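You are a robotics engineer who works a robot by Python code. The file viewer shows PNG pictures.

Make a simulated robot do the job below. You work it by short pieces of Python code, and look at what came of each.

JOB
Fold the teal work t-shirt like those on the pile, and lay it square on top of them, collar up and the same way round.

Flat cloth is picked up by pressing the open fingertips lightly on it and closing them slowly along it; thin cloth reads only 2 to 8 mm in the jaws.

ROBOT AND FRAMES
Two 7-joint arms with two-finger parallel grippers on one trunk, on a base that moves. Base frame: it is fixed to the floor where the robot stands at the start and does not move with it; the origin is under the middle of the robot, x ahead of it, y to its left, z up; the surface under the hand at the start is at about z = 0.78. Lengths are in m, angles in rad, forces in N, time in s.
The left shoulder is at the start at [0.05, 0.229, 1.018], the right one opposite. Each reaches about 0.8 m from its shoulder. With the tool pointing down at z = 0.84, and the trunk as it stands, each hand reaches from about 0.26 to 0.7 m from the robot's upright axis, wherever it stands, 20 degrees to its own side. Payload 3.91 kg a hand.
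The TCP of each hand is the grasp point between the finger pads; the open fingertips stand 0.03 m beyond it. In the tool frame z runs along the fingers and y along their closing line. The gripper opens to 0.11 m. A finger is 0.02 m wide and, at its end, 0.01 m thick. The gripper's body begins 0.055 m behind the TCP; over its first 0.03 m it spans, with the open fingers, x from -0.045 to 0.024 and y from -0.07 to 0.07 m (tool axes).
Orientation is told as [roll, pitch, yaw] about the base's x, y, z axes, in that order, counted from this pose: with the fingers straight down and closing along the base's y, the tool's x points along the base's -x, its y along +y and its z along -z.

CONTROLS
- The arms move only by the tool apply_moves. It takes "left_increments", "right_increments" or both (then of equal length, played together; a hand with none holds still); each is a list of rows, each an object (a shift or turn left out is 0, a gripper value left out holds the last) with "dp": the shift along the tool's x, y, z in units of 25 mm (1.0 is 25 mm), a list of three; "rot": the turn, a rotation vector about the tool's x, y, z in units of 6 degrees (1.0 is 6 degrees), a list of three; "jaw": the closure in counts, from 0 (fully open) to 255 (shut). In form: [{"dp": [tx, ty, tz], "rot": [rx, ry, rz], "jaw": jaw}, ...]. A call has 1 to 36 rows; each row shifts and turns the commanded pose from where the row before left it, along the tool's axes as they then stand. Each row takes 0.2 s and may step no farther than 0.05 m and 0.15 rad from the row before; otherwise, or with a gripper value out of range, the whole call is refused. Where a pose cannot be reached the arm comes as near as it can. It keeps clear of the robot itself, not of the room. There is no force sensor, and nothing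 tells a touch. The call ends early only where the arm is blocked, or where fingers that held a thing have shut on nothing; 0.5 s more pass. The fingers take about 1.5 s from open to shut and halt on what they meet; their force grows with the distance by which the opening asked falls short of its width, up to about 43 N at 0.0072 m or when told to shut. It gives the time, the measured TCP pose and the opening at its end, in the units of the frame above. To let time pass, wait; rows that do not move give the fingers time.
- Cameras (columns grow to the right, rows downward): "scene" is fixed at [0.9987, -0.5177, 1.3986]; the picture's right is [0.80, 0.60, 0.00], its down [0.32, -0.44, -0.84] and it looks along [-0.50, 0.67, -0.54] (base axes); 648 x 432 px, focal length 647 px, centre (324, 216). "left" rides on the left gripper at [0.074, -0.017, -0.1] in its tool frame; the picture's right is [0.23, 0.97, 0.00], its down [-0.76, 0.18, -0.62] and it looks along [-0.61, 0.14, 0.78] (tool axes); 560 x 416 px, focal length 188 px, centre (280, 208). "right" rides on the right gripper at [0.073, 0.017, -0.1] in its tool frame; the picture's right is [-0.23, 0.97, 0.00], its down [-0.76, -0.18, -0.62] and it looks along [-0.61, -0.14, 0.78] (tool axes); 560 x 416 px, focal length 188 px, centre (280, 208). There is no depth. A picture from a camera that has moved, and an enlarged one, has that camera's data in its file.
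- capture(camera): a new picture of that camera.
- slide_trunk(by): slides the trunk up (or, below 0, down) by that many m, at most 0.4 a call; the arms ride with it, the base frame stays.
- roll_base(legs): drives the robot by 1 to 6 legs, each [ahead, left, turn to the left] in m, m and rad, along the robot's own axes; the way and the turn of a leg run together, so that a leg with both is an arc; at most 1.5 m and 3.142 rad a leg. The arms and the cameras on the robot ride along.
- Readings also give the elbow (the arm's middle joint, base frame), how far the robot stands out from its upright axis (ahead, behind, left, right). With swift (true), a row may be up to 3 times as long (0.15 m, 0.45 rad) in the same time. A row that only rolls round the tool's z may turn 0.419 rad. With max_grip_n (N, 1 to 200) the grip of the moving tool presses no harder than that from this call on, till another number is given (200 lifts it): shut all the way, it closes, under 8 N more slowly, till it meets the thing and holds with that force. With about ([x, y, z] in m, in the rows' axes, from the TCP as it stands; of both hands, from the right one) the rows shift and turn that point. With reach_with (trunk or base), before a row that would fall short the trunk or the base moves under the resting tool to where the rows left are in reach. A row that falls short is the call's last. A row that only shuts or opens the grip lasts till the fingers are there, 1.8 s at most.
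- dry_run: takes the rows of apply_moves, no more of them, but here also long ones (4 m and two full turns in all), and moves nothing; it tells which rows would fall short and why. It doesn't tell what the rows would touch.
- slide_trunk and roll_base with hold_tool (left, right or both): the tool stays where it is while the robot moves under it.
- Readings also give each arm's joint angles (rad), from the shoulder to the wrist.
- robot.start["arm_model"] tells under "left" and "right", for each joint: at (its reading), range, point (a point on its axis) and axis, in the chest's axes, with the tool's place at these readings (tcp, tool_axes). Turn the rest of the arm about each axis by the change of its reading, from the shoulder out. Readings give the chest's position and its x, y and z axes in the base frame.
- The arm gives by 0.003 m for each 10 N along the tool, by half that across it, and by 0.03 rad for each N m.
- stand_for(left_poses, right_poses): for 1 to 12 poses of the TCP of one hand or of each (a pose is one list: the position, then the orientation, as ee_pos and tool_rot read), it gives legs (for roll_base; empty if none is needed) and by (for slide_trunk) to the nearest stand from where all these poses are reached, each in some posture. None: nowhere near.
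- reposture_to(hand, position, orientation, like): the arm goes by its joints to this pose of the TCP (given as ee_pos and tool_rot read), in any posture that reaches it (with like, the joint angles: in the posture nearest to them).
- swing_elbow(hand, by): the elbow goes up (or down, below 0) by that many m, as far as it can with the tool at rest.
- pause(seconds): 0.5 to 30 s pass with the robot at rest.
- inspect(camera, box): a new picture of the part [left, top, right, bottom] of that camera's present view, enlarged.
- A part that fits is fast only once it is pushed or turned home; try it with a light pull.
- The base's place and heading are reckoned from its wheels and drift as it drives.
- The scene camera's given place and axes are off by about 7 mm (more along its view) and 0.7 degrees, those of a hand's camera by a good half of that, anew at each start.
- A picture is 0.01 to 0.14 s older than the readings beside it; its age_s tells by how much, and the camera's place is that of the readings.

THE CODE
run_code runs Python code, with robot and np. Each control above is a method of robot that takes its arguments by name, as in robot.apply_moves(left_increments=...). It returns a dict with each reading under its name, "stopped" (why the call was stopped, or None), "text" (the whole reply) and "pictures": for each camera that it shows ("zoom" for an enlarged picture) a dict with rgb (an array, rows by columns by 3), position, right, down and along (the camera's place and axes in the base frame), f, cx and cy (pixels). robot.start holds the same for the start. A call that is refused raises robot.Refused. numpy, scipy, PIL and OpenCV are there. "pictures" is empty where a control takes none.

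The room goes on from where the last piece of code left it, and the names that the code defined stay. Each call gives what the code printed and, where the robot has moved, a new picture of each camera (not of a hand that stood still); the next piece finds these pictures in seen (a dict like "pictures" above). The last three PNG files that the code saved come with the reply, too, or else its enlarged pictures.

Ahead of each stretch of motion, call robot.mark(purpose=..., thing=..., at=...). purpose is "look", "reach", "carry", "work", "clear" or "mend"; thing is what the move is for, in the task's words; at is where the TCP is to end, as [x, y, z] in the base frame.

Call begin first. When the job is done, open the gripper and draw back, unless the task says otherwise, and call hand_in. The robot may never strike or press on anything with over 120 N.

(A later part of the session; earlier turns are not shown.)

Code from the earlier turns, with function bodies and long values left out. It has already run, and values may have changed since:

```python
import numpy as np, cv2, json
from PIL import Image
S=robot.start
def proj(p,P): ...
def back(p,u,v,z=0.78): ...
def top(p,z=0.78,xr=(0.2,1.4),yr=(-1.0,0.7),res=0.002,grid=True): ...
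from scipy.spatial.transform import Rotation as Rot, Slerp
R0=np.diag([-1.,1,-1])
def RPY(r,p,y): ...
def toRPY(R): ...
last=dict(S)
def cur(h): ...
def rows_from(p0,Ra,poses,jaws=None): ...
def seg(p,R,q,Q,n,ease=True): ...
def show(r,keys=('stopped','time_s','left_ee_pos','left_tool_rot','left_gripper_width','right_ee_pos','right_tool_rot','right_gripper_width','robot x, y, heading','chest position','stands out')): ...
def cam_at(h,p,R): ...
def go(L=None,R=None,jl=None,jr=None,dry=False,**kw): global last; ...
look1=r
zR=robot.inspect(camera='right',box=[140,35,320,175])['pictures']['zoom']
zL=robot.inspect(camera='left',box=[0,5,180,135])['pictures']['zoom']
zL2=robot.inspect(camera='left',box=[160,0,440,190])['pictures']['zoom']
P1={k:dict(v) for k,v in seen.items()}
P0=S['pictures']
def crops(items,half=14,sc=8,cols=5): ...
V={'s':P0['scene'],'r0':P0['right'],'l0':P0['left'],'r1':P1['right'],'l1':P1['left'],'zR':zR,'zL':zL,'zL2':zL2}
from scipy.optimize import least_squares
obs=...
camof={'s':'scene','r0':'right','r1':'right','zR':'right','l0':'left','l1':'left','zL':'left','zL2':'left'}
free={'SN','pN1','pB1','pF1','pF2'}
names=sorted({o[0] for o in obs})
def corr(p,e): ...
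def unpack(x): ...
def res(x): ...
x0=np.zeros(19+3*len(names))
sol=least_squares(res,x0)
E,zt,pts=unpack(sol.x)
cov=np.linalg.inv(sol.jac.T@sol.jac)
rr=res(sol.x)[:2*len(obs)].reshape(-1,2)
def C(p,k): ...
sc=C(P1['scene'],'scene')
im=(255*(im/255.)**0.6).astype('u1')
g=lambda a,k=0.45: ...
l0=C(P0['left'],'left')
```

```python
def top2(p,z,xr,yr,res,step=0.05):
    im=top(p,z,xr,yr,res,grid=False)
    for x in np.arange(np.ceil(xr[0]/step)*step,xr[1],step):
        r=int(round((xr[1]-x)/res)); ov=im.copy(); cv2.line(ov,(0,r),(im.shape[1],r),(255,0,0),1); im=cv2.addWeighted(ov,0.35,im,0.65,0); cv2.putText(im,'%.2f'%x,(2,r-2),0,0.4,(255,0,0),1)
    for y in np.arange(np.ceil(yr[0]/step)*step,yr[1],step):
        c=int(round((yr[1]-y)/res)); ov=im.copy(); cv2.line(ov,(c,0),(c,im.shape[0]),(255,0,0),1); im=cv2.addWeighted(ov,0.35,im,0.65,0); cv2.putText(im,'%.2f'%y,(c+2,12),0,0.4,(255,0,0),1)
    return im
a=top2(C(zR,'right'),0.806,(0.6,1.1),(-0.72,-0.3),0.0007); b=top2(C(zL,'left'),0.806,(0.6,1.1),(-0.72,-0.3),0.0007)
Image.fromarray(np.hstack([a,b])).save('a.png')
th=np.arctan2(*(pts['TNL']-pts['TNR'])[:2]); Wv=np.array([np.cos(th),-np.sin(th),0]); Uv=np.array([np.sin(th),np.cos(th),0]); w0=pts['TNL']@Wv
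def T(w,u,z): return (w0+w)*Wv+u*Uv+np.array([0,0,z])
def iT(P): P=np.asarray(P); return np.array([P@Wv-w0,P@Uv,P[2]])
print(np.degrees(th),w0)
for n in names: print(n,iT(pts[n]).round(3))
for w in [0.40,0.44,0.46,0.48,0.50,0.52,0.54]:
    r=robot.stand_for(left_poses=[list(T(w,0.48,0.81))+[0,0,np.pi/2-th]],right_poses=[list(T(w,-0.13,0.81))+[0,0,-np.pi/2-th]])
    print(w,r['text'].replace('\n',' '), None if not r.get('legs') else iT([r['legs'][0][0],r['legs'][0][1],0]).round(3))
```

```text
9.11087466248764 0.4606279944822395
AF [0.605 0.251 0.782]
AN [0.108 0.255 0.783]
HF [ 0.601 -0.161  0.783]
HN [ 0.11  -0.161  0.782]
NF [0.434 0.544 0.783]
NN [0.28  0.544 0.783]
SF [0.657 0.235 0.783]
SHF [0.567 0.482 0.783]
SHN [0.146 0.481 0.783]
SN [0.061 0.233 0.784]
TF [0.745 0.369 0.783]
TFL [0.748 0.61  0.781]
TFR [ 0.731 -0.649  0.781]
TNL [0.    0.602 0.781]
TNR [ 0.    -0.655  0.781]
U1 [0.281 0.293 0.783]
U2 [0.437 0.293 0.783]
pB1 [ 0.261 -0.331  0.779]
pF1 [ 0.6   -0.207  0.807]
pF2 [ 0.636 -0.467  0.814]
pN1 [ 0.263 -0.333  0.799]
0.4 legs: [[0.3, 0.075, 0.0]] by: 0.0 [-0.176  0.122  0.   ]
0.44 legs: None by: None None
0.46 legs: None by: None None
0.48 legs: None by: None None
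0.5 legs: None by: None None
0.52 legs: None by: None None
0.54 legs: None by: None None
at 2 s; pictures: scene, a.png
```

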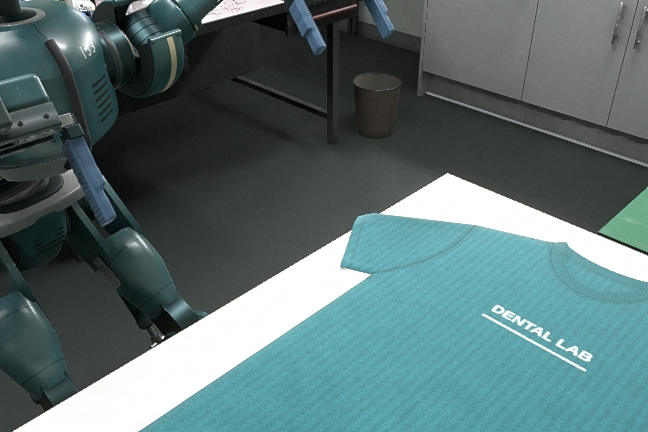

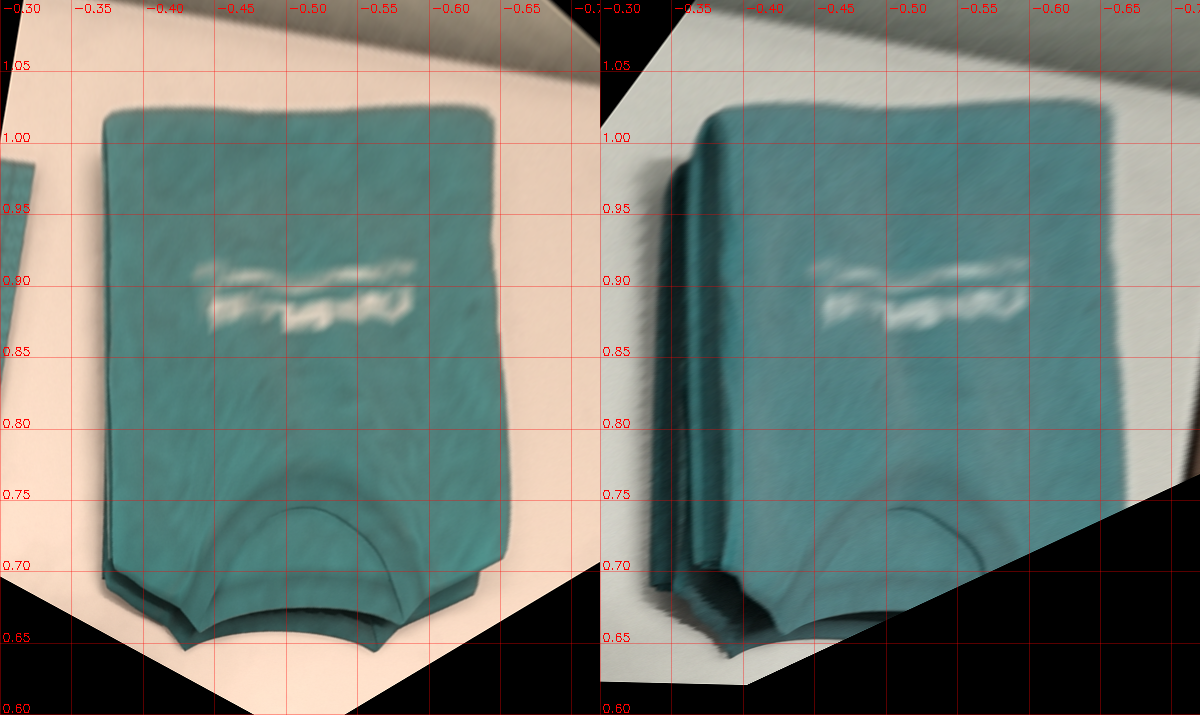

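```python
out=set()
for u in [-0.45,-0.3,-0.15,0.0,0.15,0.3]:
  for w in [0.44,0.47,0.49,0.51]:
    r=robot.stand_for(right_poses=[list(T(w,u,0.81))+[0,0,-np.pi/2-th]])
    lg=r.get('legs')
    print(u,w,lg,r.get('by'), None if not lg else iT([lg[0][0],lg[0][1],0]).round(3))
AM=S['arm_model']
def fk(h,q):
    m=AM[h]; R=np.eye(3); t=np.zeros(3); P=[];A=[]
    for i in range(7):
        a=np.array(m['axis'][i]); a=a/np.linalg.norm(a); p=np.array(m['point'][i])
        P.append(R@p+t); A.append(R@a)
        Ri=Rot.from_rotvec(a*(q[i]-m['at'][i])).as_matrix()
        t=t+R@(p-Ri@p); R=R@Ri
    return R@np.array(m['tcp'])+t, R@np.array(m['tool_axes']).T, np.array(P), np.array(A)
for h in['left','right']:
    p,R,_,_=fk(h,last[h+'_joint angles']); print(h,p+last['chest position'],toRPY(R),last[h+'_joint angles'],last[h+'_elbow'])
```

```text
-0.45 0.44 [[0.225, -0.3, 0.0], [0.0, 0.0, 0.262]] 0.0 [-0.191 -0.261  0.   ]
-0.45 0.47 [[0.225, -0.3, 0.0], [0.0, 0.0, 0.524]] 0.0 [-0.191 -0.261  0.   ]
-0.45 0.49 [[0.225, -0.3, 0.0], [0.0, 0.0, 0.524]] 0.0 [-0.191 -0.261  0.   ]
-0.45 0.51 [[0.225, -0.3, 0.0], [0.0, 0.0, 0.524]] 0.0 [-0.191 -0.261  0.   ]
-0.3 0.44 [[0.3, -0.15, 0.0]] 0.0 [-0.141 -0.101  0.   ]
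-0.3 0.47 [[0.225, -0.225, 0.0], [0.0, 0.0, 0.524]] 0.0 [-0.203 -0.187  0.   ]
-0.3 0.49 [[0.225, -0.225, 0.0], [0.0, 0.0, 1.047]] 0.0 [-0.203 -0.187  0.   ]
-0.3 0.51 [[0.225, -0.225, 0.0], [0.0, 0.0, 1.047]] 0.0 [-0.203 -0.187  0.   ]
-0.15 0.44 [[0.3, 0.075, 0.0], [0.0, 0.0, 0.262]] 0.0 [-0.176  0.122  0.   ]
-0.15 0.47 [[0.225, -0.075, 0.0], [0.0, 0.0, 1.047]] 0.0 [-0.227 -0.038  0.   ]
-0.15 0.49 [[0.225, -0.075, 0.0], [0.0, 0.0, 1.047]] 0.0 [-0.227 -0.038  0.   ]
-0.15 0.51 [[0.225, -0.15, 0.0], [0.0, 0.0, 1.047]] 0.0 [-0.215 -0.112  0.   ]
0.0 0.44 [[0.3, 0.075, 0.0], [0.0, 0.0, 0.262]] 0.0 [-0.176  0.122  0.   ]
0.0 0.47 [[0.3, 0.075, 0.0], [0.0, 0.0, 0.262]] 0.0 [-0.176  0.122  0.   ]
0.0 0.49 [[0.225, -0.075, 0.0], [0.0, 0.0, 1.047]] 0.0 [-0.227 -0.038  0.   ]
0.0 0.51 [[0.225, -0.075, 0.0], [0.0, 0.0, 1.047]] 0.0 [-0.227 -0.038  0.   ]
0.15 0.44 [[0.3, 0.225, 0.0], [0.0, 0.0, 0.524]] 0.0 [-0.2   0.27  0.  ]
0.15 0.47 [[0.3, 0.225, 0.0], [0.0, 0.0, 0.524]] 0.0 [-0.2   0.27  0.  ]
0.15 0.49 [[0.3, 0.225, 0.0], [0.0, 0.0, 0.524]] 0.0 [-0.2   0.27  0.  ]
0.15 0.51 [[0.3, 0.225, 0.0], [0.0, 0.0, 0.524]] 0.0 [-0.2   0.27  0.  ]
0.3 0.44 [[0.3, 0.225, 0.0], [0.0, 0.0, 0.524]] 0.0 [-0.2   0.27  0.  ]
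0.3 0.47 [[0.3, 0.3, 0.0], [0.0, 0.0, 0.524]] 0.0 [-0.212  0.344  0.   ]
0.3 0.49 [[0.3, 0.3, 0.0], [0.0, 0.0, 1.047]] 0.0 [-0.212  0.344  0.   ]
0.3 0.51 [[0.3, 0.3, 0.0], [0.0, 0.0, 1.047]] 0.0 [-0.212  0.344  0.   ]
left [0.49971462 0.22037154 1.13001016] [ 0.0013598  -0.80278056 -0.30382478] [2.552, 0.935, -1.997, 1.834, -1.367, 1.126, -2.545] [0.168, 0.4679, 1.179]
right [ 0.5598639  -0.31971112  1.11976076] [ 5.56687005e-04 -7.02898764e-01 -1.99163503e-01] [2.508, 0.829, -2.126, 1.541, -1.491, 1.285, -2.323] [0.1901, -0.446, 1.191]
at 2 s; pictures: scene
```

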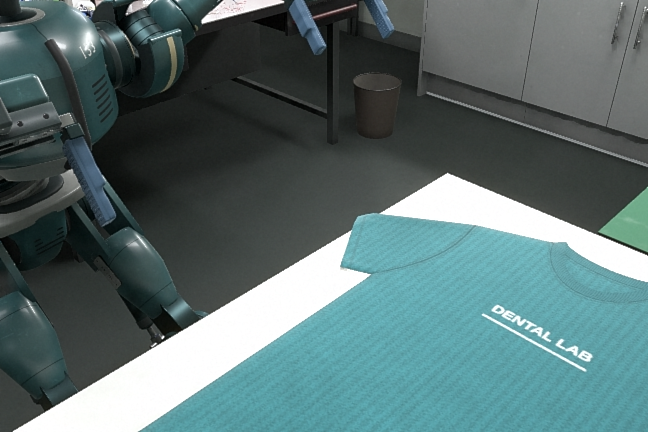

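```python
def Rz(a): return Rot.from_rotvec([0,0,a]).as_matrix()
def TR(yaw,lean=0.0,side=0.0):
    # yaw about the table's normal; lean>0: fingers point into the table (+w); side>0: fingers point to +u
    return Rz(-th)@Rot.from_rotvec([side,-lean,0]).as_matrix()@Rz(yaw)@R0
def to_here(poses,st,dz=0):
    # st=(w,u,heading rel. table): express poses as if the robot stood there
    o=T(st[0],st[1],0); h=st[2]-th; bx,by,bh=last['robot x, y, heading']; M=Rz(bh-h)
    return [(M@(p-o)+np.array([bx,by,-dz]),M@R) for p,R in poses]
hp=np.pi/2
UL,UR=0.485,-0.140
st1=(-0.38,0.18,0); st2=(-0.17,0.18,0)
def pair(w,z,lean,du=0): return (T(w,UL+du,z),TR(hp,lean)),(T(w,UR+du,z),TR(-hp,lean))
A=[pair(0.216,0.9,0),pair(0.216,0.81,0),pair(0.18,0.98,0.15),pair(0.08,1.18,0.6),pair(-0.07,1.32,0.9),pair(-0.07,1.22,0.7)]
B=[pair(0.14,1.22,0.7),pair(0.3,1.0,0.45),pair(0.42,0.86,0.35),pair(0.50,0.82,0.3),pair(0.53,0.82,0.35)]
L=to_here([a[0] for a in A],st1)+to_here([a[0] for a in B],st2); Rr=to_here([a[1] for a in A],st1)+to_here([a[1] for a in B],st2)
r=go(L,Rr,dry=True); print(r)
```

```text
{'stopped': None, 'text': 'every row is in reach', 'every row is in reach': '', 'pictures': {}}
at 2 s; pictures: scene
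```

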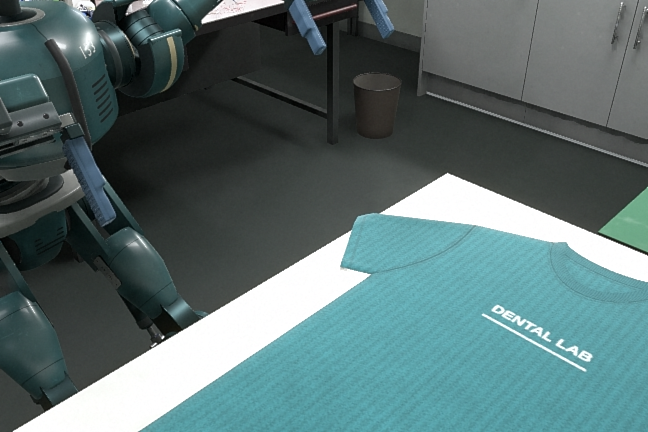

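```python
def dry(seq):
    # seq: list of (stance,(Lpose,Rpose))
    L=[to_here([p[0]],s)[0] for s,p in seq]; Rr=[to_here([p[1]],s)[0] for s,p in seq]
    return go(L,Rr,dry=True)['text']
wN,wF=0.28,0.485
def pr3(u,z,ll=0.3,lr=0.3,side=0): return (T(wN,u,z),TR(np.pi,ll,side)),(T(wF,u,z),TR(-np.pi,lr,side))
for phi in [0.0,0.25,0.45]:
    sa=(-0.18,0.0,phi); sb=(-0.18,0.47,phi)
    pre=[((-0.2,0.18,0),pair(0.3,0.95,0))]
    print(phi,dry(pre+[(sa,pr3(-0.12,0.9)),(sa,pr3(-0.12,0.81)),(sa,pr3(-0.03,1.02)),(sb,pr3(0.42,1.02)),(sb,pr3(0.50,0.81)),(sb,pr3(0.40,1.22,0.5,0.5))]))
def PR(yaw,lean,side=0): return Rot.from_rotvec([0,-lean,0]).as_matrix()@Rot.from_rotvec([side,0,0]).as_matrix()@Rz(yaw)@R0
def prF(x,z,lean): return (np.array([x,-0.511+0.1025,z]),PR(hp,lean)),(np.array([x,-0.511-0.1025,z]),PR(-3*hp,lean))
for d in [0.16,0.18]:
    sF=(-d,-0.46,0.1); print(T(*sF[:2],0))
    print(dry(pre+[(sb,pr3(0.40,1.1,0.5,0.5)),(sF,prF(0.8,1.2,0.8)),(sF,prF(0.95,1.19,1.3)),(sF,prF(0.99,1.16,1.4)),(sF,prF(0.85,1.0,1.0)),(sF,prF(0.70,0.85,0.7))]))
```

```text
0.0 left hand would fall short: row 4, 7 (row 4: the arm would meet the other arm; short by 0.024 m and 0.0 rad; another posture of the arm reaches the last pose; with reach_with the robot looks for a place from which the rows are in reach)
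right hand would fall short: row 4, 5, 6, 7 (row 4: the arm is stretched; short by 0.03 m and 0.0 rad; the last pose is in reach with the trunk moved by 0.25 m; with reach_with the robot looks for a place from which the rows are in reach)
0.25 left hand would fall short: row 2, 3, 7 (row 2: joint 2 at its end (1 is at the shoulder); short by 0.008 m and 0.017 rad; the last pose is in reach with the trunk moved by 0.1 m; with reach_with the robot looks for a place from which the rows are in reach)
right hand would fall short: row 7 (row 7: the arm would meet the other arm; short by 0.059 m and 0.017 rad; the last pose is in reach with the trunk moved by 0.1 m; with reach_with the robot looks for a place from which the rows are in reach)
0.45 left hand would fall short: row 2, 3, 4, 5, 7 (row 2: joint 2 at its end (1 is at the shoulder); short by 0.075 m and 0.14 rad; no clear posture reaches the last pose from here; it does with the base 0.071 m ahead and -0.071 to the left; with reach_with the robot looks for a place from which the rows are in reach)
[ 0.22399628 -0.50179962  0.        ]
left hand would fall short: row 2, 3 (row 2: the arm would meet the robot's body; short by 0.049 m and 0.105 rad; another posture of the arm reaches the last pose; with reach_with the robot looks for a place from which the rows are in reach)
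[ 0.20424861 -0.49863271  0.        ]
left hand would fall short: row 2, 3 (row 2: the arm would meet the robot's body; short by 0.049 m and 0.105 rad; another posture of the arm reaches the last pose; with reach_with the robot looks for a place from which the rows are in reach)
at 2 s; pictures: scene
```

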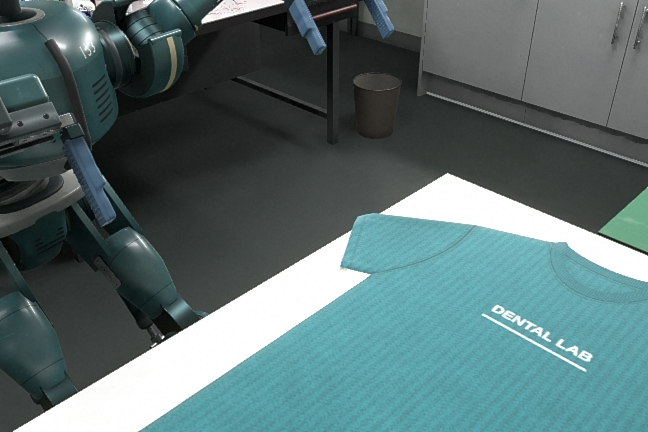

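```python
import re
def short(t): 
    if t.startswith('every'): return 'OK'
    return ' | '.join(re.findall(r'((?:left|right) hand) would fall short: (row [\d, ]+)\(row \d+: ([^;]+; short by [\d.]+)',t) and [' '.join(m) for m in re.findall(r'((?:left|right)) hand would fall short: (row [\d, ]+)\(row \d+: ([^;]+; short by [\d.]+)',t)])
for phi in [0.3,0.5,0.7]:
  for du in [-0.25,-0.15,-0.05]:
    sa=(-0.18,-0.12+du,phi); sb=(-0.18,0.5-du-0.45 if False else 0.5+du,phi)
    t=dry(pre+[(sa,pr3(-0.12,0.9)),(sa,pr3(-0.12,0.81)),(sa,pr3(-0.07,1.05)),(sb,pr3(0.45,1.05)),(sb,pr3(0.50,0.81)),(sb,pr3(0.40,1.1))])
    print(phi,du,short(t))
```

```text
0.3 -0.25 left row 7  the arm would meet the other arm; short by 0.079 | right row 2, 3, 4, 5, 6, 7  the arm is stretched; short by 0.086
0.3 -0.15 left row 5, 7  the arm would meet the other arm; short by 0.072 | right row 4, 5, 7  the arm is stretched; short by 0.221
0.3 -0.05 left row 7  the arm would meet the robot's body; short by 0.018 | right row 4  the arm is stretched; short by 0.02
0.5 -0.25 left row 5  the arm would meet the other arm; short by 0.013 | right row 2, 3, 4, 5, 6, 7  joint 4 at its end (1 is at the shoulder); short by 0.023
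0.5 -0.15 right row 4  the arm is stretched; short by 0.046
0.5 -0.05 left row 5, 7  the arm would meet the robot's body; short by 0.019
0.7 -0.25 right row 4, 5  the arm is stretched; short by 0.103
0.7 -0.15 left row 7  the arm would meet the robot's body; short by 0.096
0.7 -0.05 left row 2, 3, 4, 5, 6, 7  joint 2 at its end (1 is at the shoulder); short by 0.012
at 2 s; pictures: scene
```

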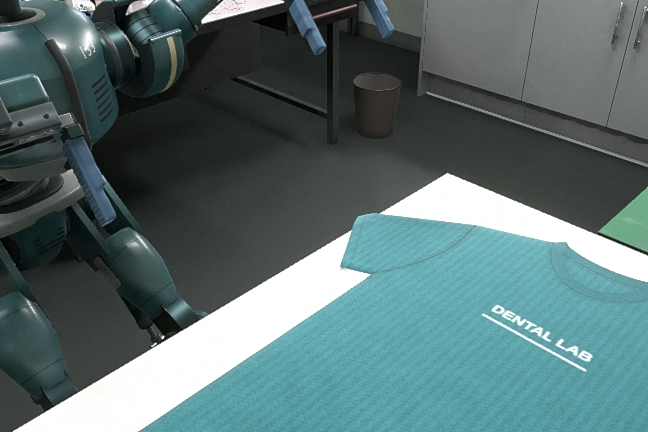

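```python
def upd(r): last.update({k:v for k,v in r.items() if k!='pictures'}); return r
def leg_to(st):
    bx,by,bh=last['robot x, y, heading']; o=T(st[0],st[1],0); d=Rz(-bh)@(o-np.array([bx,by,0])); a=st[2]-th-bh
    if abs(a)<1e-4: return [float(d[0]),float(d[1]),0.0]
    Vm=np.array([[np.sin(a)/a,-(1-np.cos(a))/a],[(1-np.cos(a))/a,np.sin(a)/a]]); v=np.linalg.solve(Vm,d[:2])
    return [float(v[0]),float(v[1]),float(a)]
def J(width): return 255*(1-width/0.11)
def showT(r=None):
    r=r or last
    print('stopped',r.get('stopped'),'t',r['time_s'])
    for h in['left','right']:
        R=Rz(th)@RPY(*r[h+'_tool_rot']); print(h,iT(r[h+'_ee_pos']).round(4),toRPY(R).round(3),r[h+'_gripper_width'])
    b=r['robot x, y, heading']; print('base',iT([b[0],b[1],0]).round(4)[:2],round(b[2]+th,4),'chest z',r['chest position'][2])
robot.mark(purpose='reach',thing='teal work t-shirt, near fold line at shoulder and hem',at=[float(a) for a in T(0.216,UL,0.812)])
r=upd(robot.roll_base(legs=[leg_to(st1)])); showT()
gl,gr=pair(0.216,0.90,0)
L=seg(*cur('left'),*gl,16); Rr=seg(*cur('right'),*gr,16)
print(go(L,Rr,dry=True)['text'])
jj=list(np.linspace(0,J(0.05),9)[1:])+[J(0.05)]*8
r=go(L,Rr,jj,jj); showT()
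```

```text
stopped None t 4.5
left [0.1165 0.4045 1.1303] [ 0.    -0.8   -0.307] 0.1101
right [ 0.1737 -0.1354  1.1198] [ 0.002 -0.702 -0.206] 0.1101
base [-0.3842  0.1887] -0.006 chest z 1.0188
every row is in reach
Traceback (most recent call last):
  File "code15", line 21, in <module>
    r=go(L,Rr,jj,jj); showT()
  File "code5", line 8, in go
    r=robot.apply_moves(**a,**kw); last.update({k:v for k,v in r.items() if k!='pictures'}); return r
Refused: row 7 steps farther than a row can; nothing moved
at 5 s; pictures: scene, right, left
```

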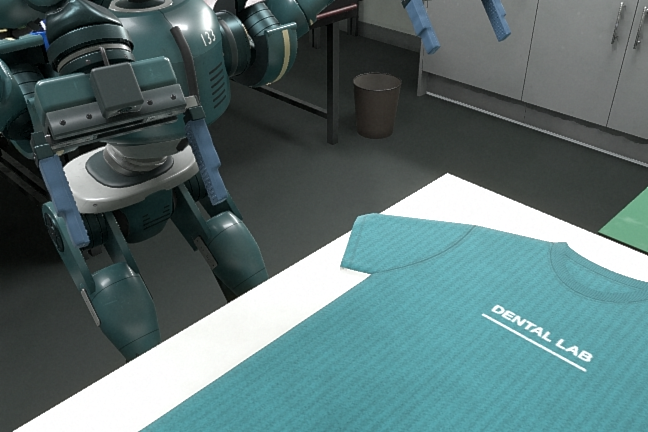

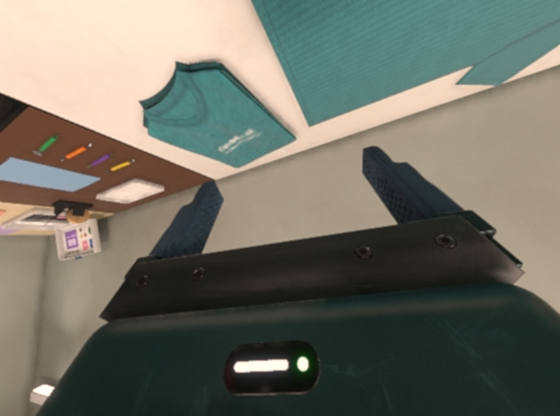

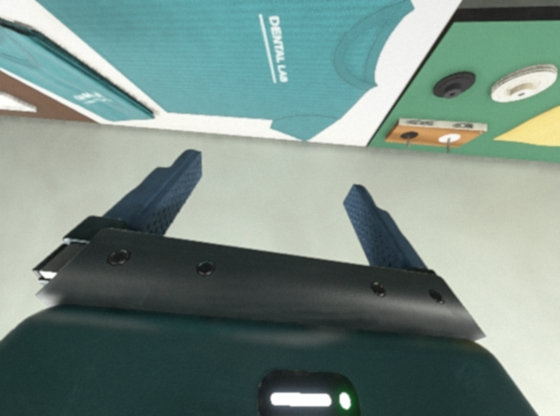

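```python
def nrows(a,b,v=0.036,om=0.112):
    return max(1,int(np.ceil(max(np.linalg.norm(b[0]-a[0])/v, np.linalg.norm(Rot.from_matrix(a[1].T@b[1]).as_rotvec())/om))))
gl,gr=pair(0.216,0.87,0)
n=max(nrows(cur('left'),gl),nrows(cur('right'),gr)); print(n)
L=seg(*cur('left'),*gl,n); Rr=seg(*cur('right'),*gr,n)
jj=list(np.linspace(0,J(0.05),9)[1:])+[J(0.05)]*(n-8)
r=go(L,Rr,jj,jj); showT()
```

```text
18
stopped None t 8.7
left [0.2151 0.4852 0.8699] [-0.002  0.002  1.569] 0.0502
right [ 0.2153 -0.1394  0.8699] [-0.002  0.    -1.57 ] 0.0506
base [-0.3841  0.1889] -0.006 chest z 1.0192
at 9 s; pictures: scene, right, left
```

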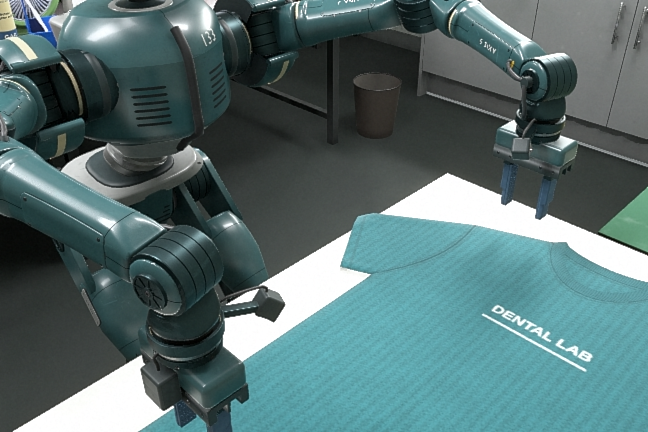

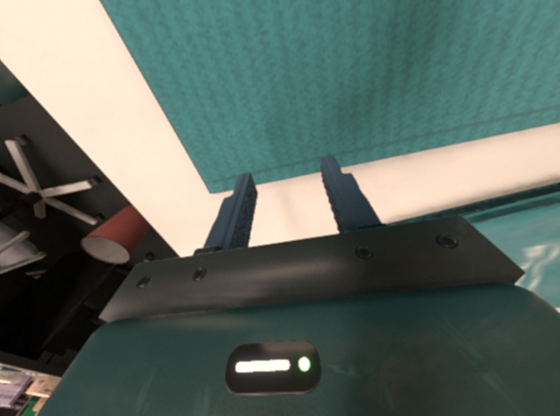

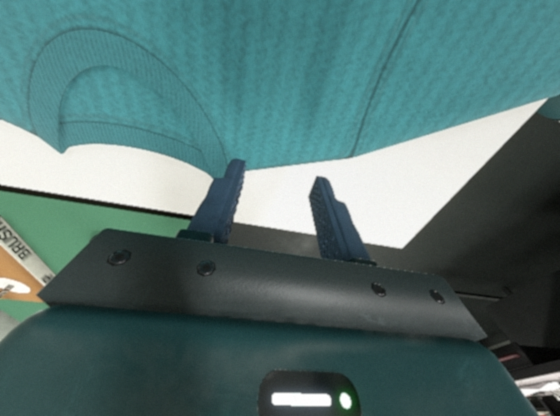

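```python
def topT(p,z=0.783,wr=(0,0.75),ur=(-0.3,0.65),res=0.001,step=0.05,marks=()):
    ws=np.arange(wr[1],wr[0],-res); us=np.arange(ur[1],ur[0],-res)
    Wg,Ug=np.meshgrid(ws,us,indexing='ij'); P=(w0+Wg)[...,None]*Wv+Ug[...,None]*Uv+np.array([0,0,z])
    uv,zz=proj(p,P); uv[zz<=0]=-10
    im=cv2.remap(np.ascontiguousarray(p['rgb']),uv[...,0].astype('f4')-0.5,uv[...,1].astype('f4')-0.5,cv2.INTER_CUBIC)
    ov=im.copy()
    for x in np.arange(np.ceil(wr[0]/step)*step,wr[1],step):
        r=int(round((wr[1]-x)/res)); cv2.line(ov,(0,r),(im.shape[1],r),(255,0,0),1)
    for y in np.arange(np.ceil(ur[0]/step)*step,ur[1],step):
        c=int(round((ur[1]-y)/res)); cv2.line(ov,(c,0),(c,im.shape[0]),(255,0,0),1)
    im=cv2.addWeighted(ov,0.3,im,0.7,0)
    for x in np.arange(np.ceil(wr[0]/step)*step,wr[1],step): cv2.putText(im,'%.2f'%x,(2,int((wr[1]-x)/res)-2),0,0.4,(255,120,0),1)
    for y in np.arange(np.ceil(ur[0]/step)*step,ur[1],step): cv2.putText(im,'%.2f'%y,(int((ur[1]-y)/res)+2,12),0,0.4,(255,120,0),1)
    for m in marks: cv2.drawMarker(im,(int(round((ur[1]-m[1])/res)),int(round((wr[1]-m[0])/res))),(255,255,0),cv2.MARKER_CROSS,10,1)
    return im
mk=[iT(pts[n]) for n in names]
a=topT(C(seen['left'],'left'),wr=(0,0.5),ur=(0.35,0.65),res=0.0007,marks=mk+[(0.216,UL)]); b=topT(C(seen['right'],'right'),wr=(0,0.5),ur=(-0.3,0.0),res=0.0007,marks=mk+[(0.216,UR)])
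Image.fromarray(np.hstack([a,b[:,:a.shape[1]]])).save('a.png')
def tips(h,r=None):
    r=r or last; p,R=np.array(r[h+'_ee_pos']),RPY(*r[h+'_tool_rot']); g=r[h+'_gripper_width']/2
    return np.array([p+R@np.array([x,s*y,0.03]) for s in(-1,1) for x,y in[(0.01,g),(0.01,g+0.01),(-0.01,g),(-0.01,g+0.01)]])
def overlay(z,k,P,sc=1):
    im=cv2.resize(np.ascontiguousarray(z['rgb']),None,fx=sc,fy=sc,interpolation=cv2.INTER_CUBIC)
    for uv in proj(C(z,k),P)[0]: cv2.circle(im,tuple(int(round(a*sc)) for a in uv),2,(255,255,0),-1)
    for uv in proj(z,P)[0]: cv2.circle(im,tuple(int(round(a*sc)) for a in uv),2,(255,0,0),-1)
    return im
zs=robot.inspect(camera='scene',box=[470,150,590,230])['pictures']['zoom']
zl=robot.inspect(camera='left',box=[210,130,350,234])['pictures']['zoom']
zr=robot.inspect(camera='right',box=[210,130,350,234])['pictures']['zoom']
Image.fromarray(overlay(zs,'scene',tips('left'))).save('b.png')
Image.fromarray(np.hstack([overlay(zl,'left',tips('left')),overlay(zr,'right',tips('right'))])).save('c.png')
```

```text
at 9 s; pictures: a.png, b.png, c.png
```

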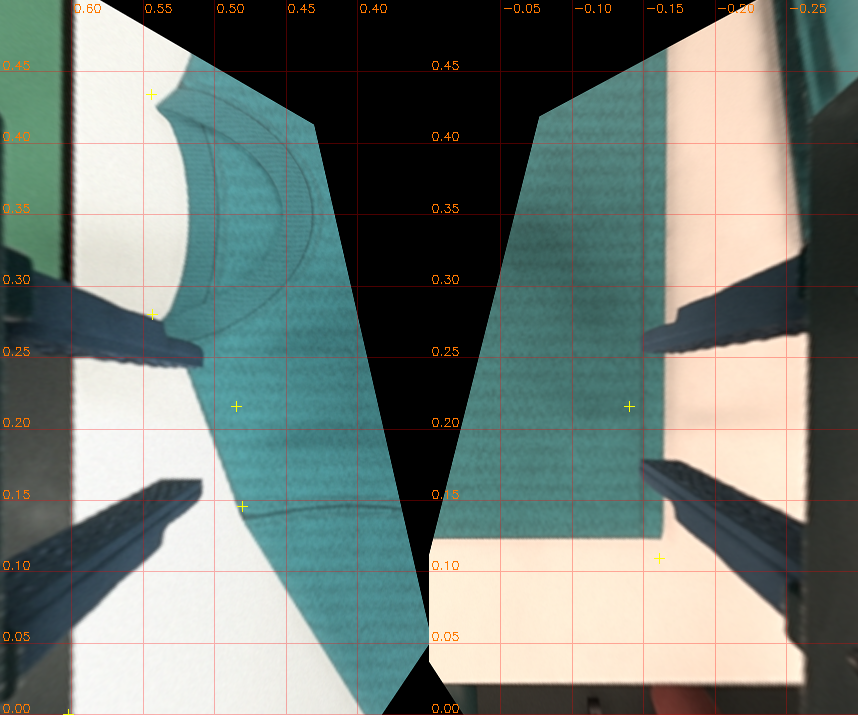

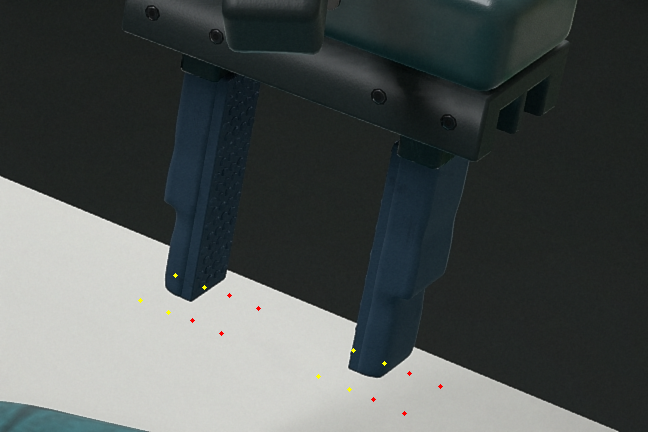

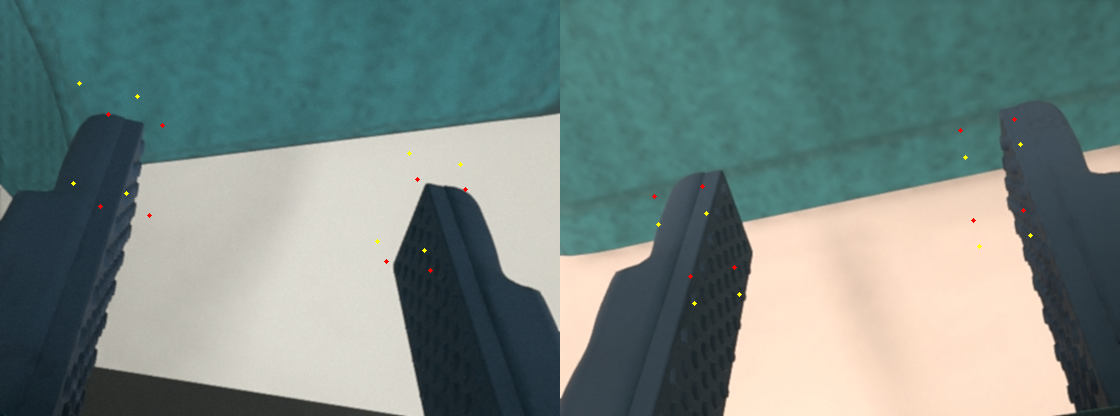

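```python
P2={k:dict(v) for k,v in seen.items()}; R2=dict(last)
V.update({'l2':P2['left'],'r2':P2['right'],'zl':zl,'zr':zr,'zs':zs})
it=[('NF','l2',(62,153.5)),('SHN','l2',(352,157)),('TNL','l2',(404,248)),('HN','r2',(210,193)),('edge','r2',(5,61)),('edge','r2',(150,225))]
Image.fromarray(crops([(a+' '+b,V[b],c) for a,b,c in it],cols=3,sc=10)).save('a.png')
```

```text
at 9 s; pictures: a.png
```

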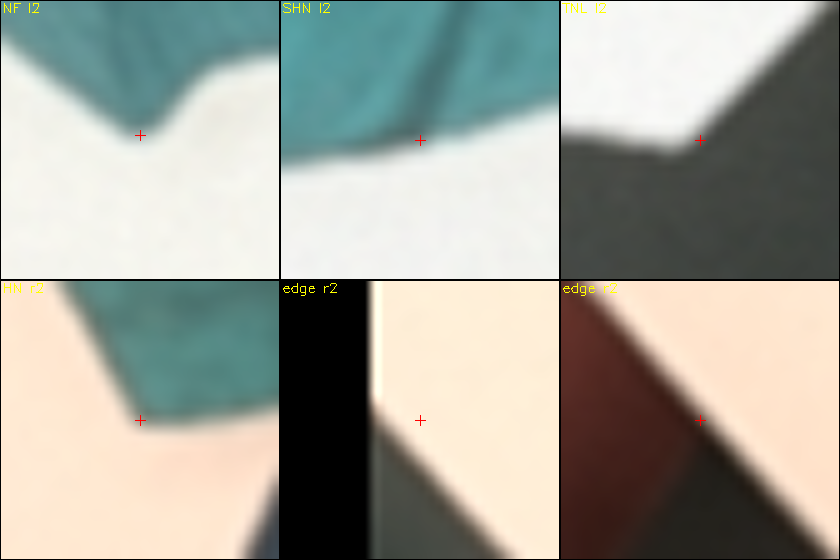

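```python
obs2=obs+[('NF','l2',(61.8,154.3)),('SHN','l2',(351.3,156.8)),('TNL','l2',(402.5,249.5)),('HN','r2',(210,193.8))]
edge=[('r2',(0.3,59.2)),('r2',(150,225))]
poseof={'r0':('right',S,0),'l0':('left',S,0),'r1':('right',look1,0),'zR':('right',look1,0),'l1':('left',look1,0),'zL':('left',look1,0),'zL2':('left',look1,0),'l2':('left',R2,1),'r2':('right',R2,1)}
tk={'r0':0,'l0':1,'r1':2,'zR':2,'l1':3,'zL':3,'zL2':3,'l2':4,'r2':5}
fobs=[('left',zl,R2['left_gripper_width'],1,-1,(143,123)),('left',zl,R2['left_gripper_width'],1,1,(427,184)),('left',zl,R2['left_gripper_width'],-1,1,(394,265)),
('right',zr,R2['right_gripper_width'],1,-1,(162,170)),('right',zr,R2['right_gripper_width'],-1,-1,(192,252)),('right',zr,R2['right_gripper_width'],1,1,(441,109)),
('left',zL2,0.1101,1,-1,(165/2,606/2)),('left',zL2,0.1101,-1,-1,(169/2,698/2)),('left',zL2,0.1101,1,1,(776/2,736/2)),('left',zL2,0.1101,-1,1,(731/2,812/2)),
('right',dict(f=656.4,cx=525,cy=148.5),0.1101,1,-1,(293,53)),('right',dict(f=656.4,cx=525,cy=148.5),0.1101,-1,-1,(328,119))]
sobs=[(1,1,(191,300)),(-1,1,(226,277)),(1,-1,(349,370))]
def handcam(h,p,R,e,K):
    c=cam_at(h,p,R); c.update(f=K['f'],cx=K['cx'],cy=K['cy']); return corr(c,e)
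def toolpose(v,te,bd):
    h,r,ep=poseof[v]; p=np.array(r[h+'_ee_pos']); R=RPY(*r[h+'_tool_rot']); e=te[tk[v]]
    p=p+e[3:]; R=Rot.from_rotvec(e[:3]).as_matrix()@R
    if ep: 
        o=np.array(list(r['robot x, y, heading'][:2])+[0]); p=Rz(bd[2])@(p-o)+o+np.array([bd[0],bd[1],0]); R=Rz(bd[2])@R
    return p,R
N0=19+3*len(names)
def res2(x):
    E,zt,pts=unpack(x); te=x[N0:N0+36].reshape(6,6); bd=x[N0+36:N0+39]; hw,tz,gg=x[N0+39:N0+42]; r=[]
    cams={v:(corr(V[v],E['scene']) if v=='s' else handcam(poseof[v][0],*toolpose(v,te,bd),E[poseof[v][0]],V[v])) for v in {o[1] for o in obs2}}
    for n,v,uv in obs2:
        s=0.4*V[v]['f']/187.6 if v[0]!='s' else 0.8
        if n in('TF','pF2','TFR'): s*=3
        r+=list((proj(cams[v],pts[n])[0]-uv)/s)
    for v,uv in edge:
        q=back(cams[v],*uv,zt-0.002); d=pts['TNL']-pts['TNR']; r.append(np.cross(d/np.linalg.norm(d),q-pts['TNR'])[2]/0.0015)
    for h,K,g,sx,sy,uv in fobs:
        c=handcam(h,np.zeros(3),np.eye(3),E[h],K); r+=list((proj(c,[sx*hw,sy*(g/2+gg),tz])[0]-uv)/(0.5*K['f']/187.6))
    p,R=toolpose('l2',te,bd)
    for sx,sy,uv in sobs: r+=list((proj(corr(zs,E['scene']),p+R@np.array([sx*hw,sy*(0.0251+gg),tz]))[0]-uv)/3)
    for n in names:
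        if n not in free: r.append((pts[n][2]-zt+(0.002 if n[0]=='T' and n!='TF' else 0))/0.001)
    r+=list(E['scene'][:3]/0.008)+list(E['scene'][3:]/np.array([.005,.005,.008]))
    for k in['right','left']: r+=list(E[k][:3]/0.006)+list(E[k][3:]/0.003)
    for e in te: r+=list(e[:3]/0.005)+list(e[3:]/0.0025)
    r+=list(bd/np.array([.005,.005,.01]))+[(hw-0.01)/0.001,(tz-0.03)/0.001,gg/0.001,(zt-0.782)/0.01]
    return np.array(r)
sol2=least_squares(res2,np.r_[sol.x,np.zeros(39),0.01,0.03,0]); E,zt,pts=unpack(sol2.x); te=sol2.x[N0:N0+36].reshape(6,6); bd=sol2.x[N0+36:N0+39]
print('cost',sol2.cost,'zt',zt,'bd',bd.round(4),sol2.x[N0+39:].round(4)); print(te.round(4))
for k in E: print(k,E[k].round(4))
for n in names: print(n,iT(pts[n]).round(4))
for v in['l2','r2']: print(v,iT(toolpose(v,te,bd)[0]).round(4))
rr=res2(sol2.x); print(np.abs(rr).max(), np.where(np.abs(rr)>2)[0], 2*len(obs2))
```

```text
cost 25.452531084809987 zt 0.7808379103400359 bd [0.001  0.0015 0.002 ] [0.0094 0.0291 0.0013]
[[-0.0042  0.0036  0.0019 -0.0017 -0.0003 -0.0027]
 [-0.0012 -0.0001 -0.0016  0.0003 -0.0003  0.0028]
 [ 0.0015  0.0029  0.0003 -0.0014 -0.     -0.0008]
 [ 0.0015 -0.003   0.0047  0.0013  0.0006  0.0014]
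 [-0.0016  0.0006  0.0011  0.0009 -0.0013 -0.0005]
 [ 0.0027  0.0012  0.0009 -0.0007  0.0017  0.0008]]
scene [-0.0017  0.0052  0.0039  0.0032  0.0054 -0.0042]
right [ 0.0088 -0.0075 -0.005  -0.0045  0.0041  0.0039]
left [-0.003   0.0051 -0.0043 -0.0001 -0.0009  0.0076]
AF [0.6044 0.2524 0.7805]
AN [0.1073 0.2496 0.7809]
HF [ 0.608  -0.1635  0.781 ]
HN [ 0.114  -0.1699  0.7807]
NF [0.4299 0.5425 0.7808]
NN [0.2758 0.5402 0.7806]
SF [0.6564 0.2365 0.7811]
SHF [0.562  0.4813 0.7808]
SHN [0.1429 0.477  0.7808]
SN [0.0604 0.2282 0.7809]
TF [0.7412 0.3711 0.781 ]
TFL [0.7385 0.6091 0.7788]
TFR [ 0.7486 -0.6586  0.7788]
TNL [-0.0044  0.597   0.7783]
TNR [ 0.0127 -0.6694  0.7788]
U1 [0.2801 0.2898 0.7813]
U2 [0.4345 0.2925 0.7814]
pB1 [ 0.269  -0.3412  0.7751]
pF1 [ 0.6084 -0.2102  0.8056]
pF2 [ 0.648  -0.4729  0.8138]
pN1 [ 0.2718 -0.3432  0.795 ]
l2 [0.2163 0.4869 0.8694]
r2 [ 0.2157 -0.1351  0.8707]
2.5400684698628915 [163] 98
at 9 s; pictures: none, as the robot has not moved
```

```python
th=np.arctan2(*(pts['TNL']-pts['TNR'])[:2]); Wv=np.array([np.cos(th),-np.sin(th),0]); Uv=np.array([np.sin(th),np.cos(th),0]); w0=pts['TNL']@Wv
print(np.degrees(th),w0)
for n in ['HN','HF','NN','NF','SHN','SHF','AN','AF','TF','SF','U1','U2','TNL']: print(n,iT(pts[n]).round(4))
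off={h:toolpose(v,te,bd)[0]-np.array(R2[h+'_ee_pos']) for h,v in[('left','l2'),('right','r2')]}
cH=(iT(pts['HN'])+iT(pts['HF']))/2; cN=(iT(pts['NN'])+iT(pts['NF']))/2; print(cH,cN,off)
gL=T(cN[0]-0.14,cN[1]-0.060,0.8095)-off['left']; gR=T(cH[0]-0.14,cH[1]+0.021,0.8095)-off['right']; print(iT(gL),iT(gR))
L=seg(*cur('left'),gL,TR(hp),5); Rr=seg(*cur('right'),gR,TR(-hp),5)
r=go(L,Rr); showT()
```

```text
8.33390360084419 0.46423624444820394
HN [ 0.108  -0.1777  0.7807]
HF [ 0.602  -0.1779  0.781 ]
NN [0.2795 0.5302 0.7806]
NF [0.4335 0.5303 0.7808]
SHN [0.1457 0.4688 0.7808]
SHF [0.5648 0.4674 0.7808]
AN [0.107  0.2419 0.7809]
AF [0.6041 0.238  0.7805]
TF [0.7426 0.3548 0.781 ]
SF [0.6559 0.2213 0.7811]
U1 [0.2804 0.2797 0.7813]
U2 [0.4347 0.2803 0.7814]
TNL [0.     0.5907 0.7783]
[ 0.35500975 -0.17781885  0.7808683 ] [0.35650644 0.5302514  0.78068829] {'left': array([ 0.00148526,  0.00142403, -0.00054849]), 'right': array([0.00113768, 0.00421655, 0.00077384])}
[0.21524326 0.46862714 0.81004849] [ 0.21449524 -0.16115577  0.80872616]
stopped None t 10.1
left [0.216  0.4695 0.8114] [ 0.002 -0.003  1.573] 0.0502
right [ 0.2147 -0.1606  0.8139] [ 0.003  0.    -1.572] 0.0502
base [-0.3851  0.1879] -0.0195 chest z 1.0199
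at 10 s; pictures: scene, right, left
```

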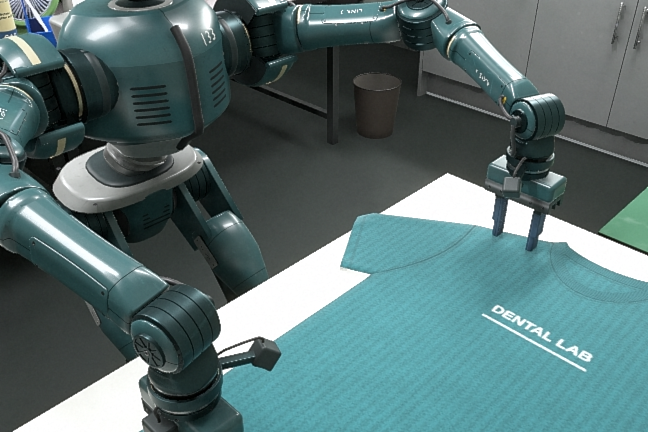

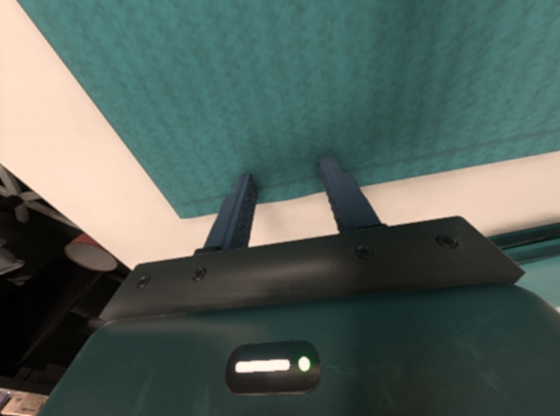

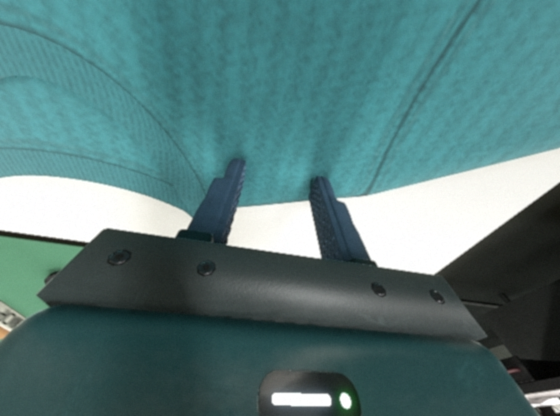

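```python
robot.mark(purpose='work',thing='pinch the teal work t-shirt on its fold line',at=[float(a) for a in gL])
r=upd(robot.apply_moves(left_increments=[{'jaw':int(J(0.045))}],right_increments=[{'dp':[0,0,-0.08],'jaw':int(J(0.045))}])); showT()
```

```text
stopped None t 11.3
left [0.2152 0.469  0.8109] [-0.002 -0.002  1.573] 0.0435
right [ 0.2152 -0.1615  0.8139] [ 0.005  0.005 -1.571] 0.0435
base [-0.3851  0.1878] -0.0195 chest z 1.0196
at 11 s; pictures: scene, right, left
```

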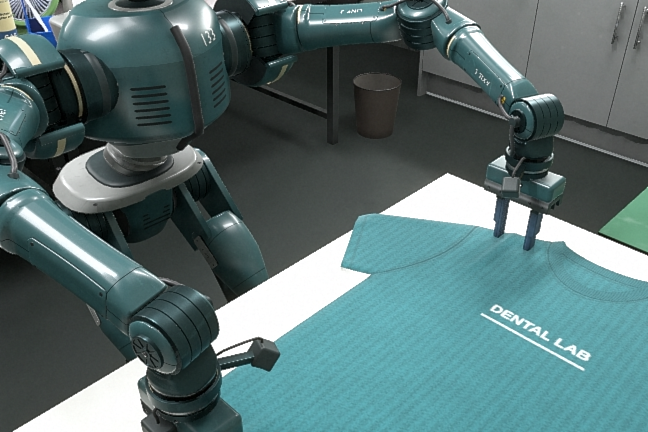

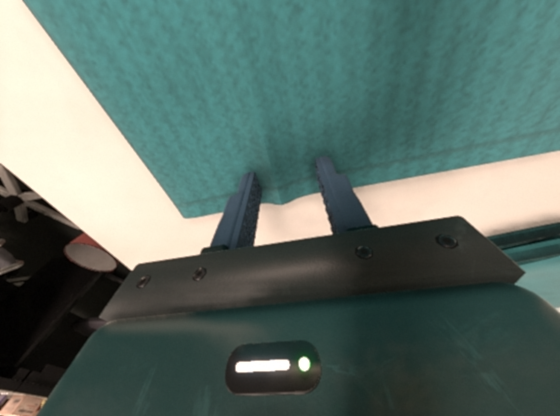

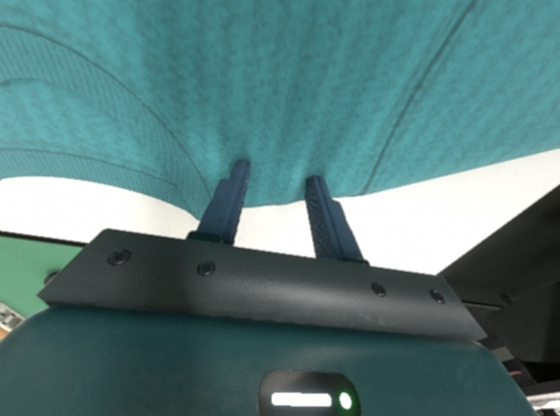

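```python
cmd={'left':(gL.copy(),TR(hp)),'right':(gR+np.array([0,0,0.002]),TR(-hp))}
def sync():
    for h in cmd: cmd[h]=cur(h)
def go(L=None,R=None,jl=None,jr=None,dry=False,**kw):
    a={}
    if L is not None: a['left_increments']=rows_from(*cmd['left'],L,jl)
    if R is not None: a['right_increments']=rows_from(*cmd['right'],R,jr)
    if dry: return robot.dry_run(**a)
    r=upd(robot.apply_moves(**a,**kw))
    if r['stopped'] is None:
        if L is not None: cmd['left']=L[-1]
        if R is not None: cmd['right']=R[-1]
    else: print('STOPPED',r['text']); sync()
    return r
jj=[J(w) for w in [0.037,0.030,0.023,0.016]]+[255,255]
r=go([cmd['left']]*6,[cmd['right']]*6,jj,jj); showT()
zs=robot.inspect(camera='scene',box=[440,170,600,280])
```

```text
stopped None t 18.6
left [0.2156 0.4691 0.8114] [-0.    -0.007  1.574] 0.0035
right [ 0.215  -0.1609  0.8143] [ 0.004  0.002 -1.567] 0.0061
base [-0.3851  0.1878] -0.0195 chest z 1.0196
at 19 s; pictures: scene, right, left, 085_zoom.png
```

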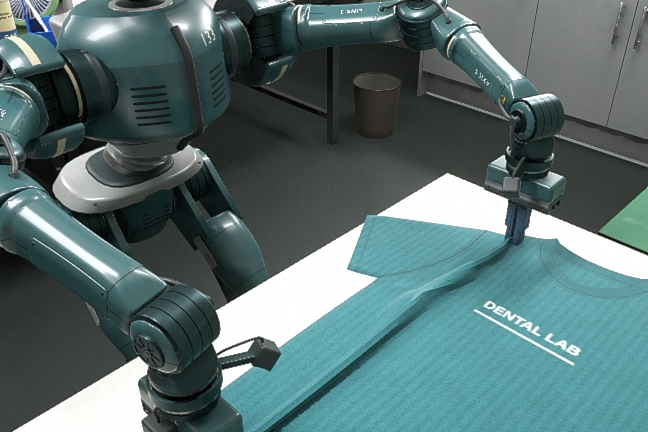

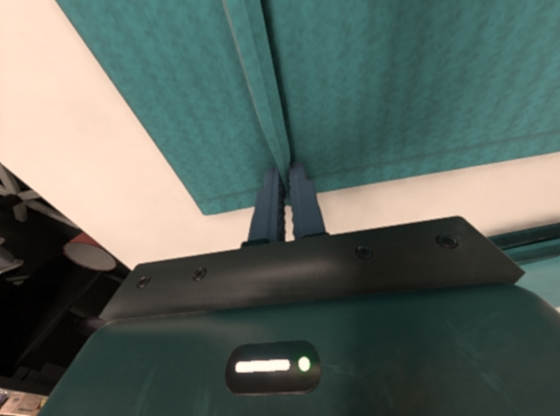

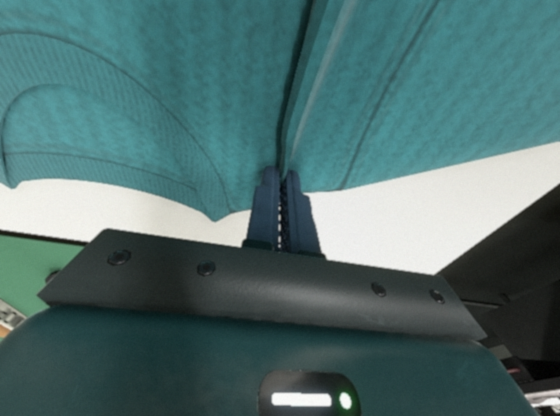

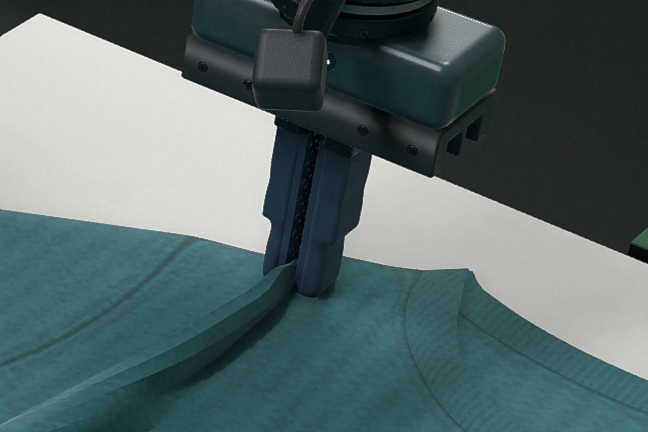

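```python
from scipy.interpolate import PchipInterpolator
def path2(WL,WR,v=0.032,om=0.10,n=None,ease=0.5):
    # waypoints for both hands (lists of poses, None for a hand that rests), start = commanded pose
    Ws={h:[cmd[h]]+list(W) for h,W in(('left',WL),('right',WR)) if W is not None}
    m=len(next(iter(Ws.values())))
    d=[max(max(np.linalg.norm(W[i+1][0]-W[i][0])/v,np.linalg.norm(Rot.from_matrix(W[i][1].T@W[i+1][1]).as_rotvec())/om) for W in Ws.values())+1e-3 for i in range(m-1)]
    s=np.r_[0,np.cumsum(d)]; n=n or int(np.ceil(s[-1]))+1
    t=np.arange(1,n+1)/n; t=((1-ease)*t+ease*(0.5-0.5*np.cos(np.pi*t)))*s[-1]; t=np.minimum(t,s[-1])
    out={}
    for h,W in Ws.items():
        P=PchipInterpolator(s,np.array([w[0] for w in W]))(t); Q=Slerp(s,Rot.from_matrix([w[1] for w in W]))(t).as_matrix()
        out[h]=list(zip(P,Q))
    return out.get('left'),out.get('right')
uL,uR=0.4690,-0.1610
def pair(w,z,lean,du=0,ten=0.002): return (T(w,uL+du+ten,z),TR(hp,lean)),(T(w,uR+du-ten,z+0.002),TR(-hp,lean))
A=[pair(0.213,0.85,0,0,0.001),pair(0.19,1.0,0.15,0.008)]
L,Rr=path2([a[0] for a in A],[a[1] for a in A],v=0.025)
robot.mark(purpose='work',thing='teal work t-shirt: lift it by the fold line and turn it face down with one side folded in',at=[float(a) for a in T(0.5,uL+0.02,0.82)])
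r=go(L,Rr); showT()
```

```text
stopped None t 21.0
left [0.1916 0.4793 1.0002] [-0.142 -0.002  1.573] 0.0035
right [ 0.1901 -0.1549  1.0018] [ 0.15  -0.003 -1.572] 0.0032
base [-0.3851  0.1878] -0.0195 chest z 1.0188
at 21 s; pictures: scene, right, left
```

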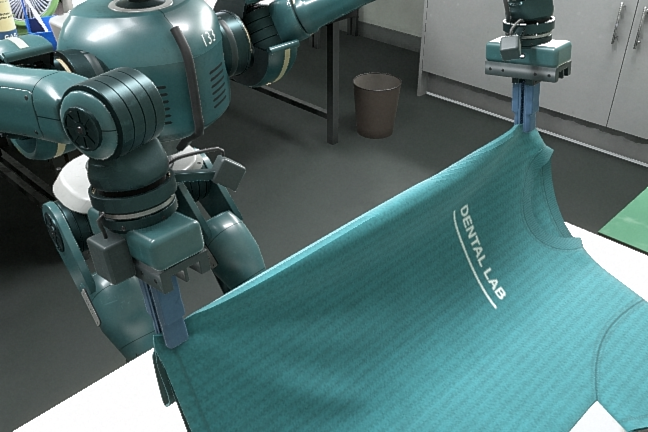

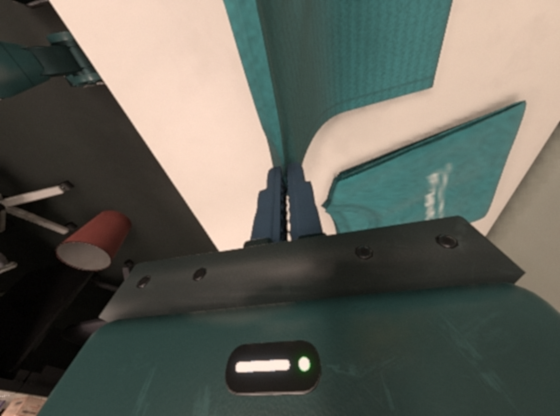

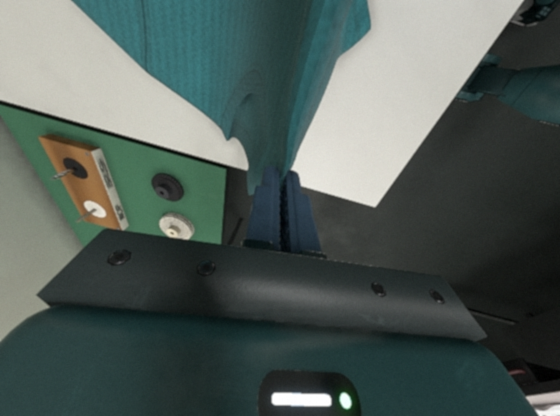

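```python
du=0.02
A=[pair(0.08,1.18,0.45,0.015),pair(0.0,1.31,0.75,du),pair(-0.065,1.32,0.8,du),pair(-0.07,1.22,0.65,du)]
L,Rr=path2([a[0] for a in A],[a[1] for a in A],v=0.024); print(len(L))
t=go(L,Rr,dry=True)['text']; print(t)
if t.startswith('every'):
    r=go(L,Rr); showT()
```

```text
24
every row is in reach
stopped None t 27.2
left [-0.0678  0.4896  1.2207] [-0.648 -0.003  1.571] 0.0032
right [-0.0702 -0.143   1.2212] [ 0.653  0.003 -1.572] 0.0032
base [-0.3851  0.1878] -0.0195 chest z 1.0183
at 27 s; pictures: scene, right, left
```

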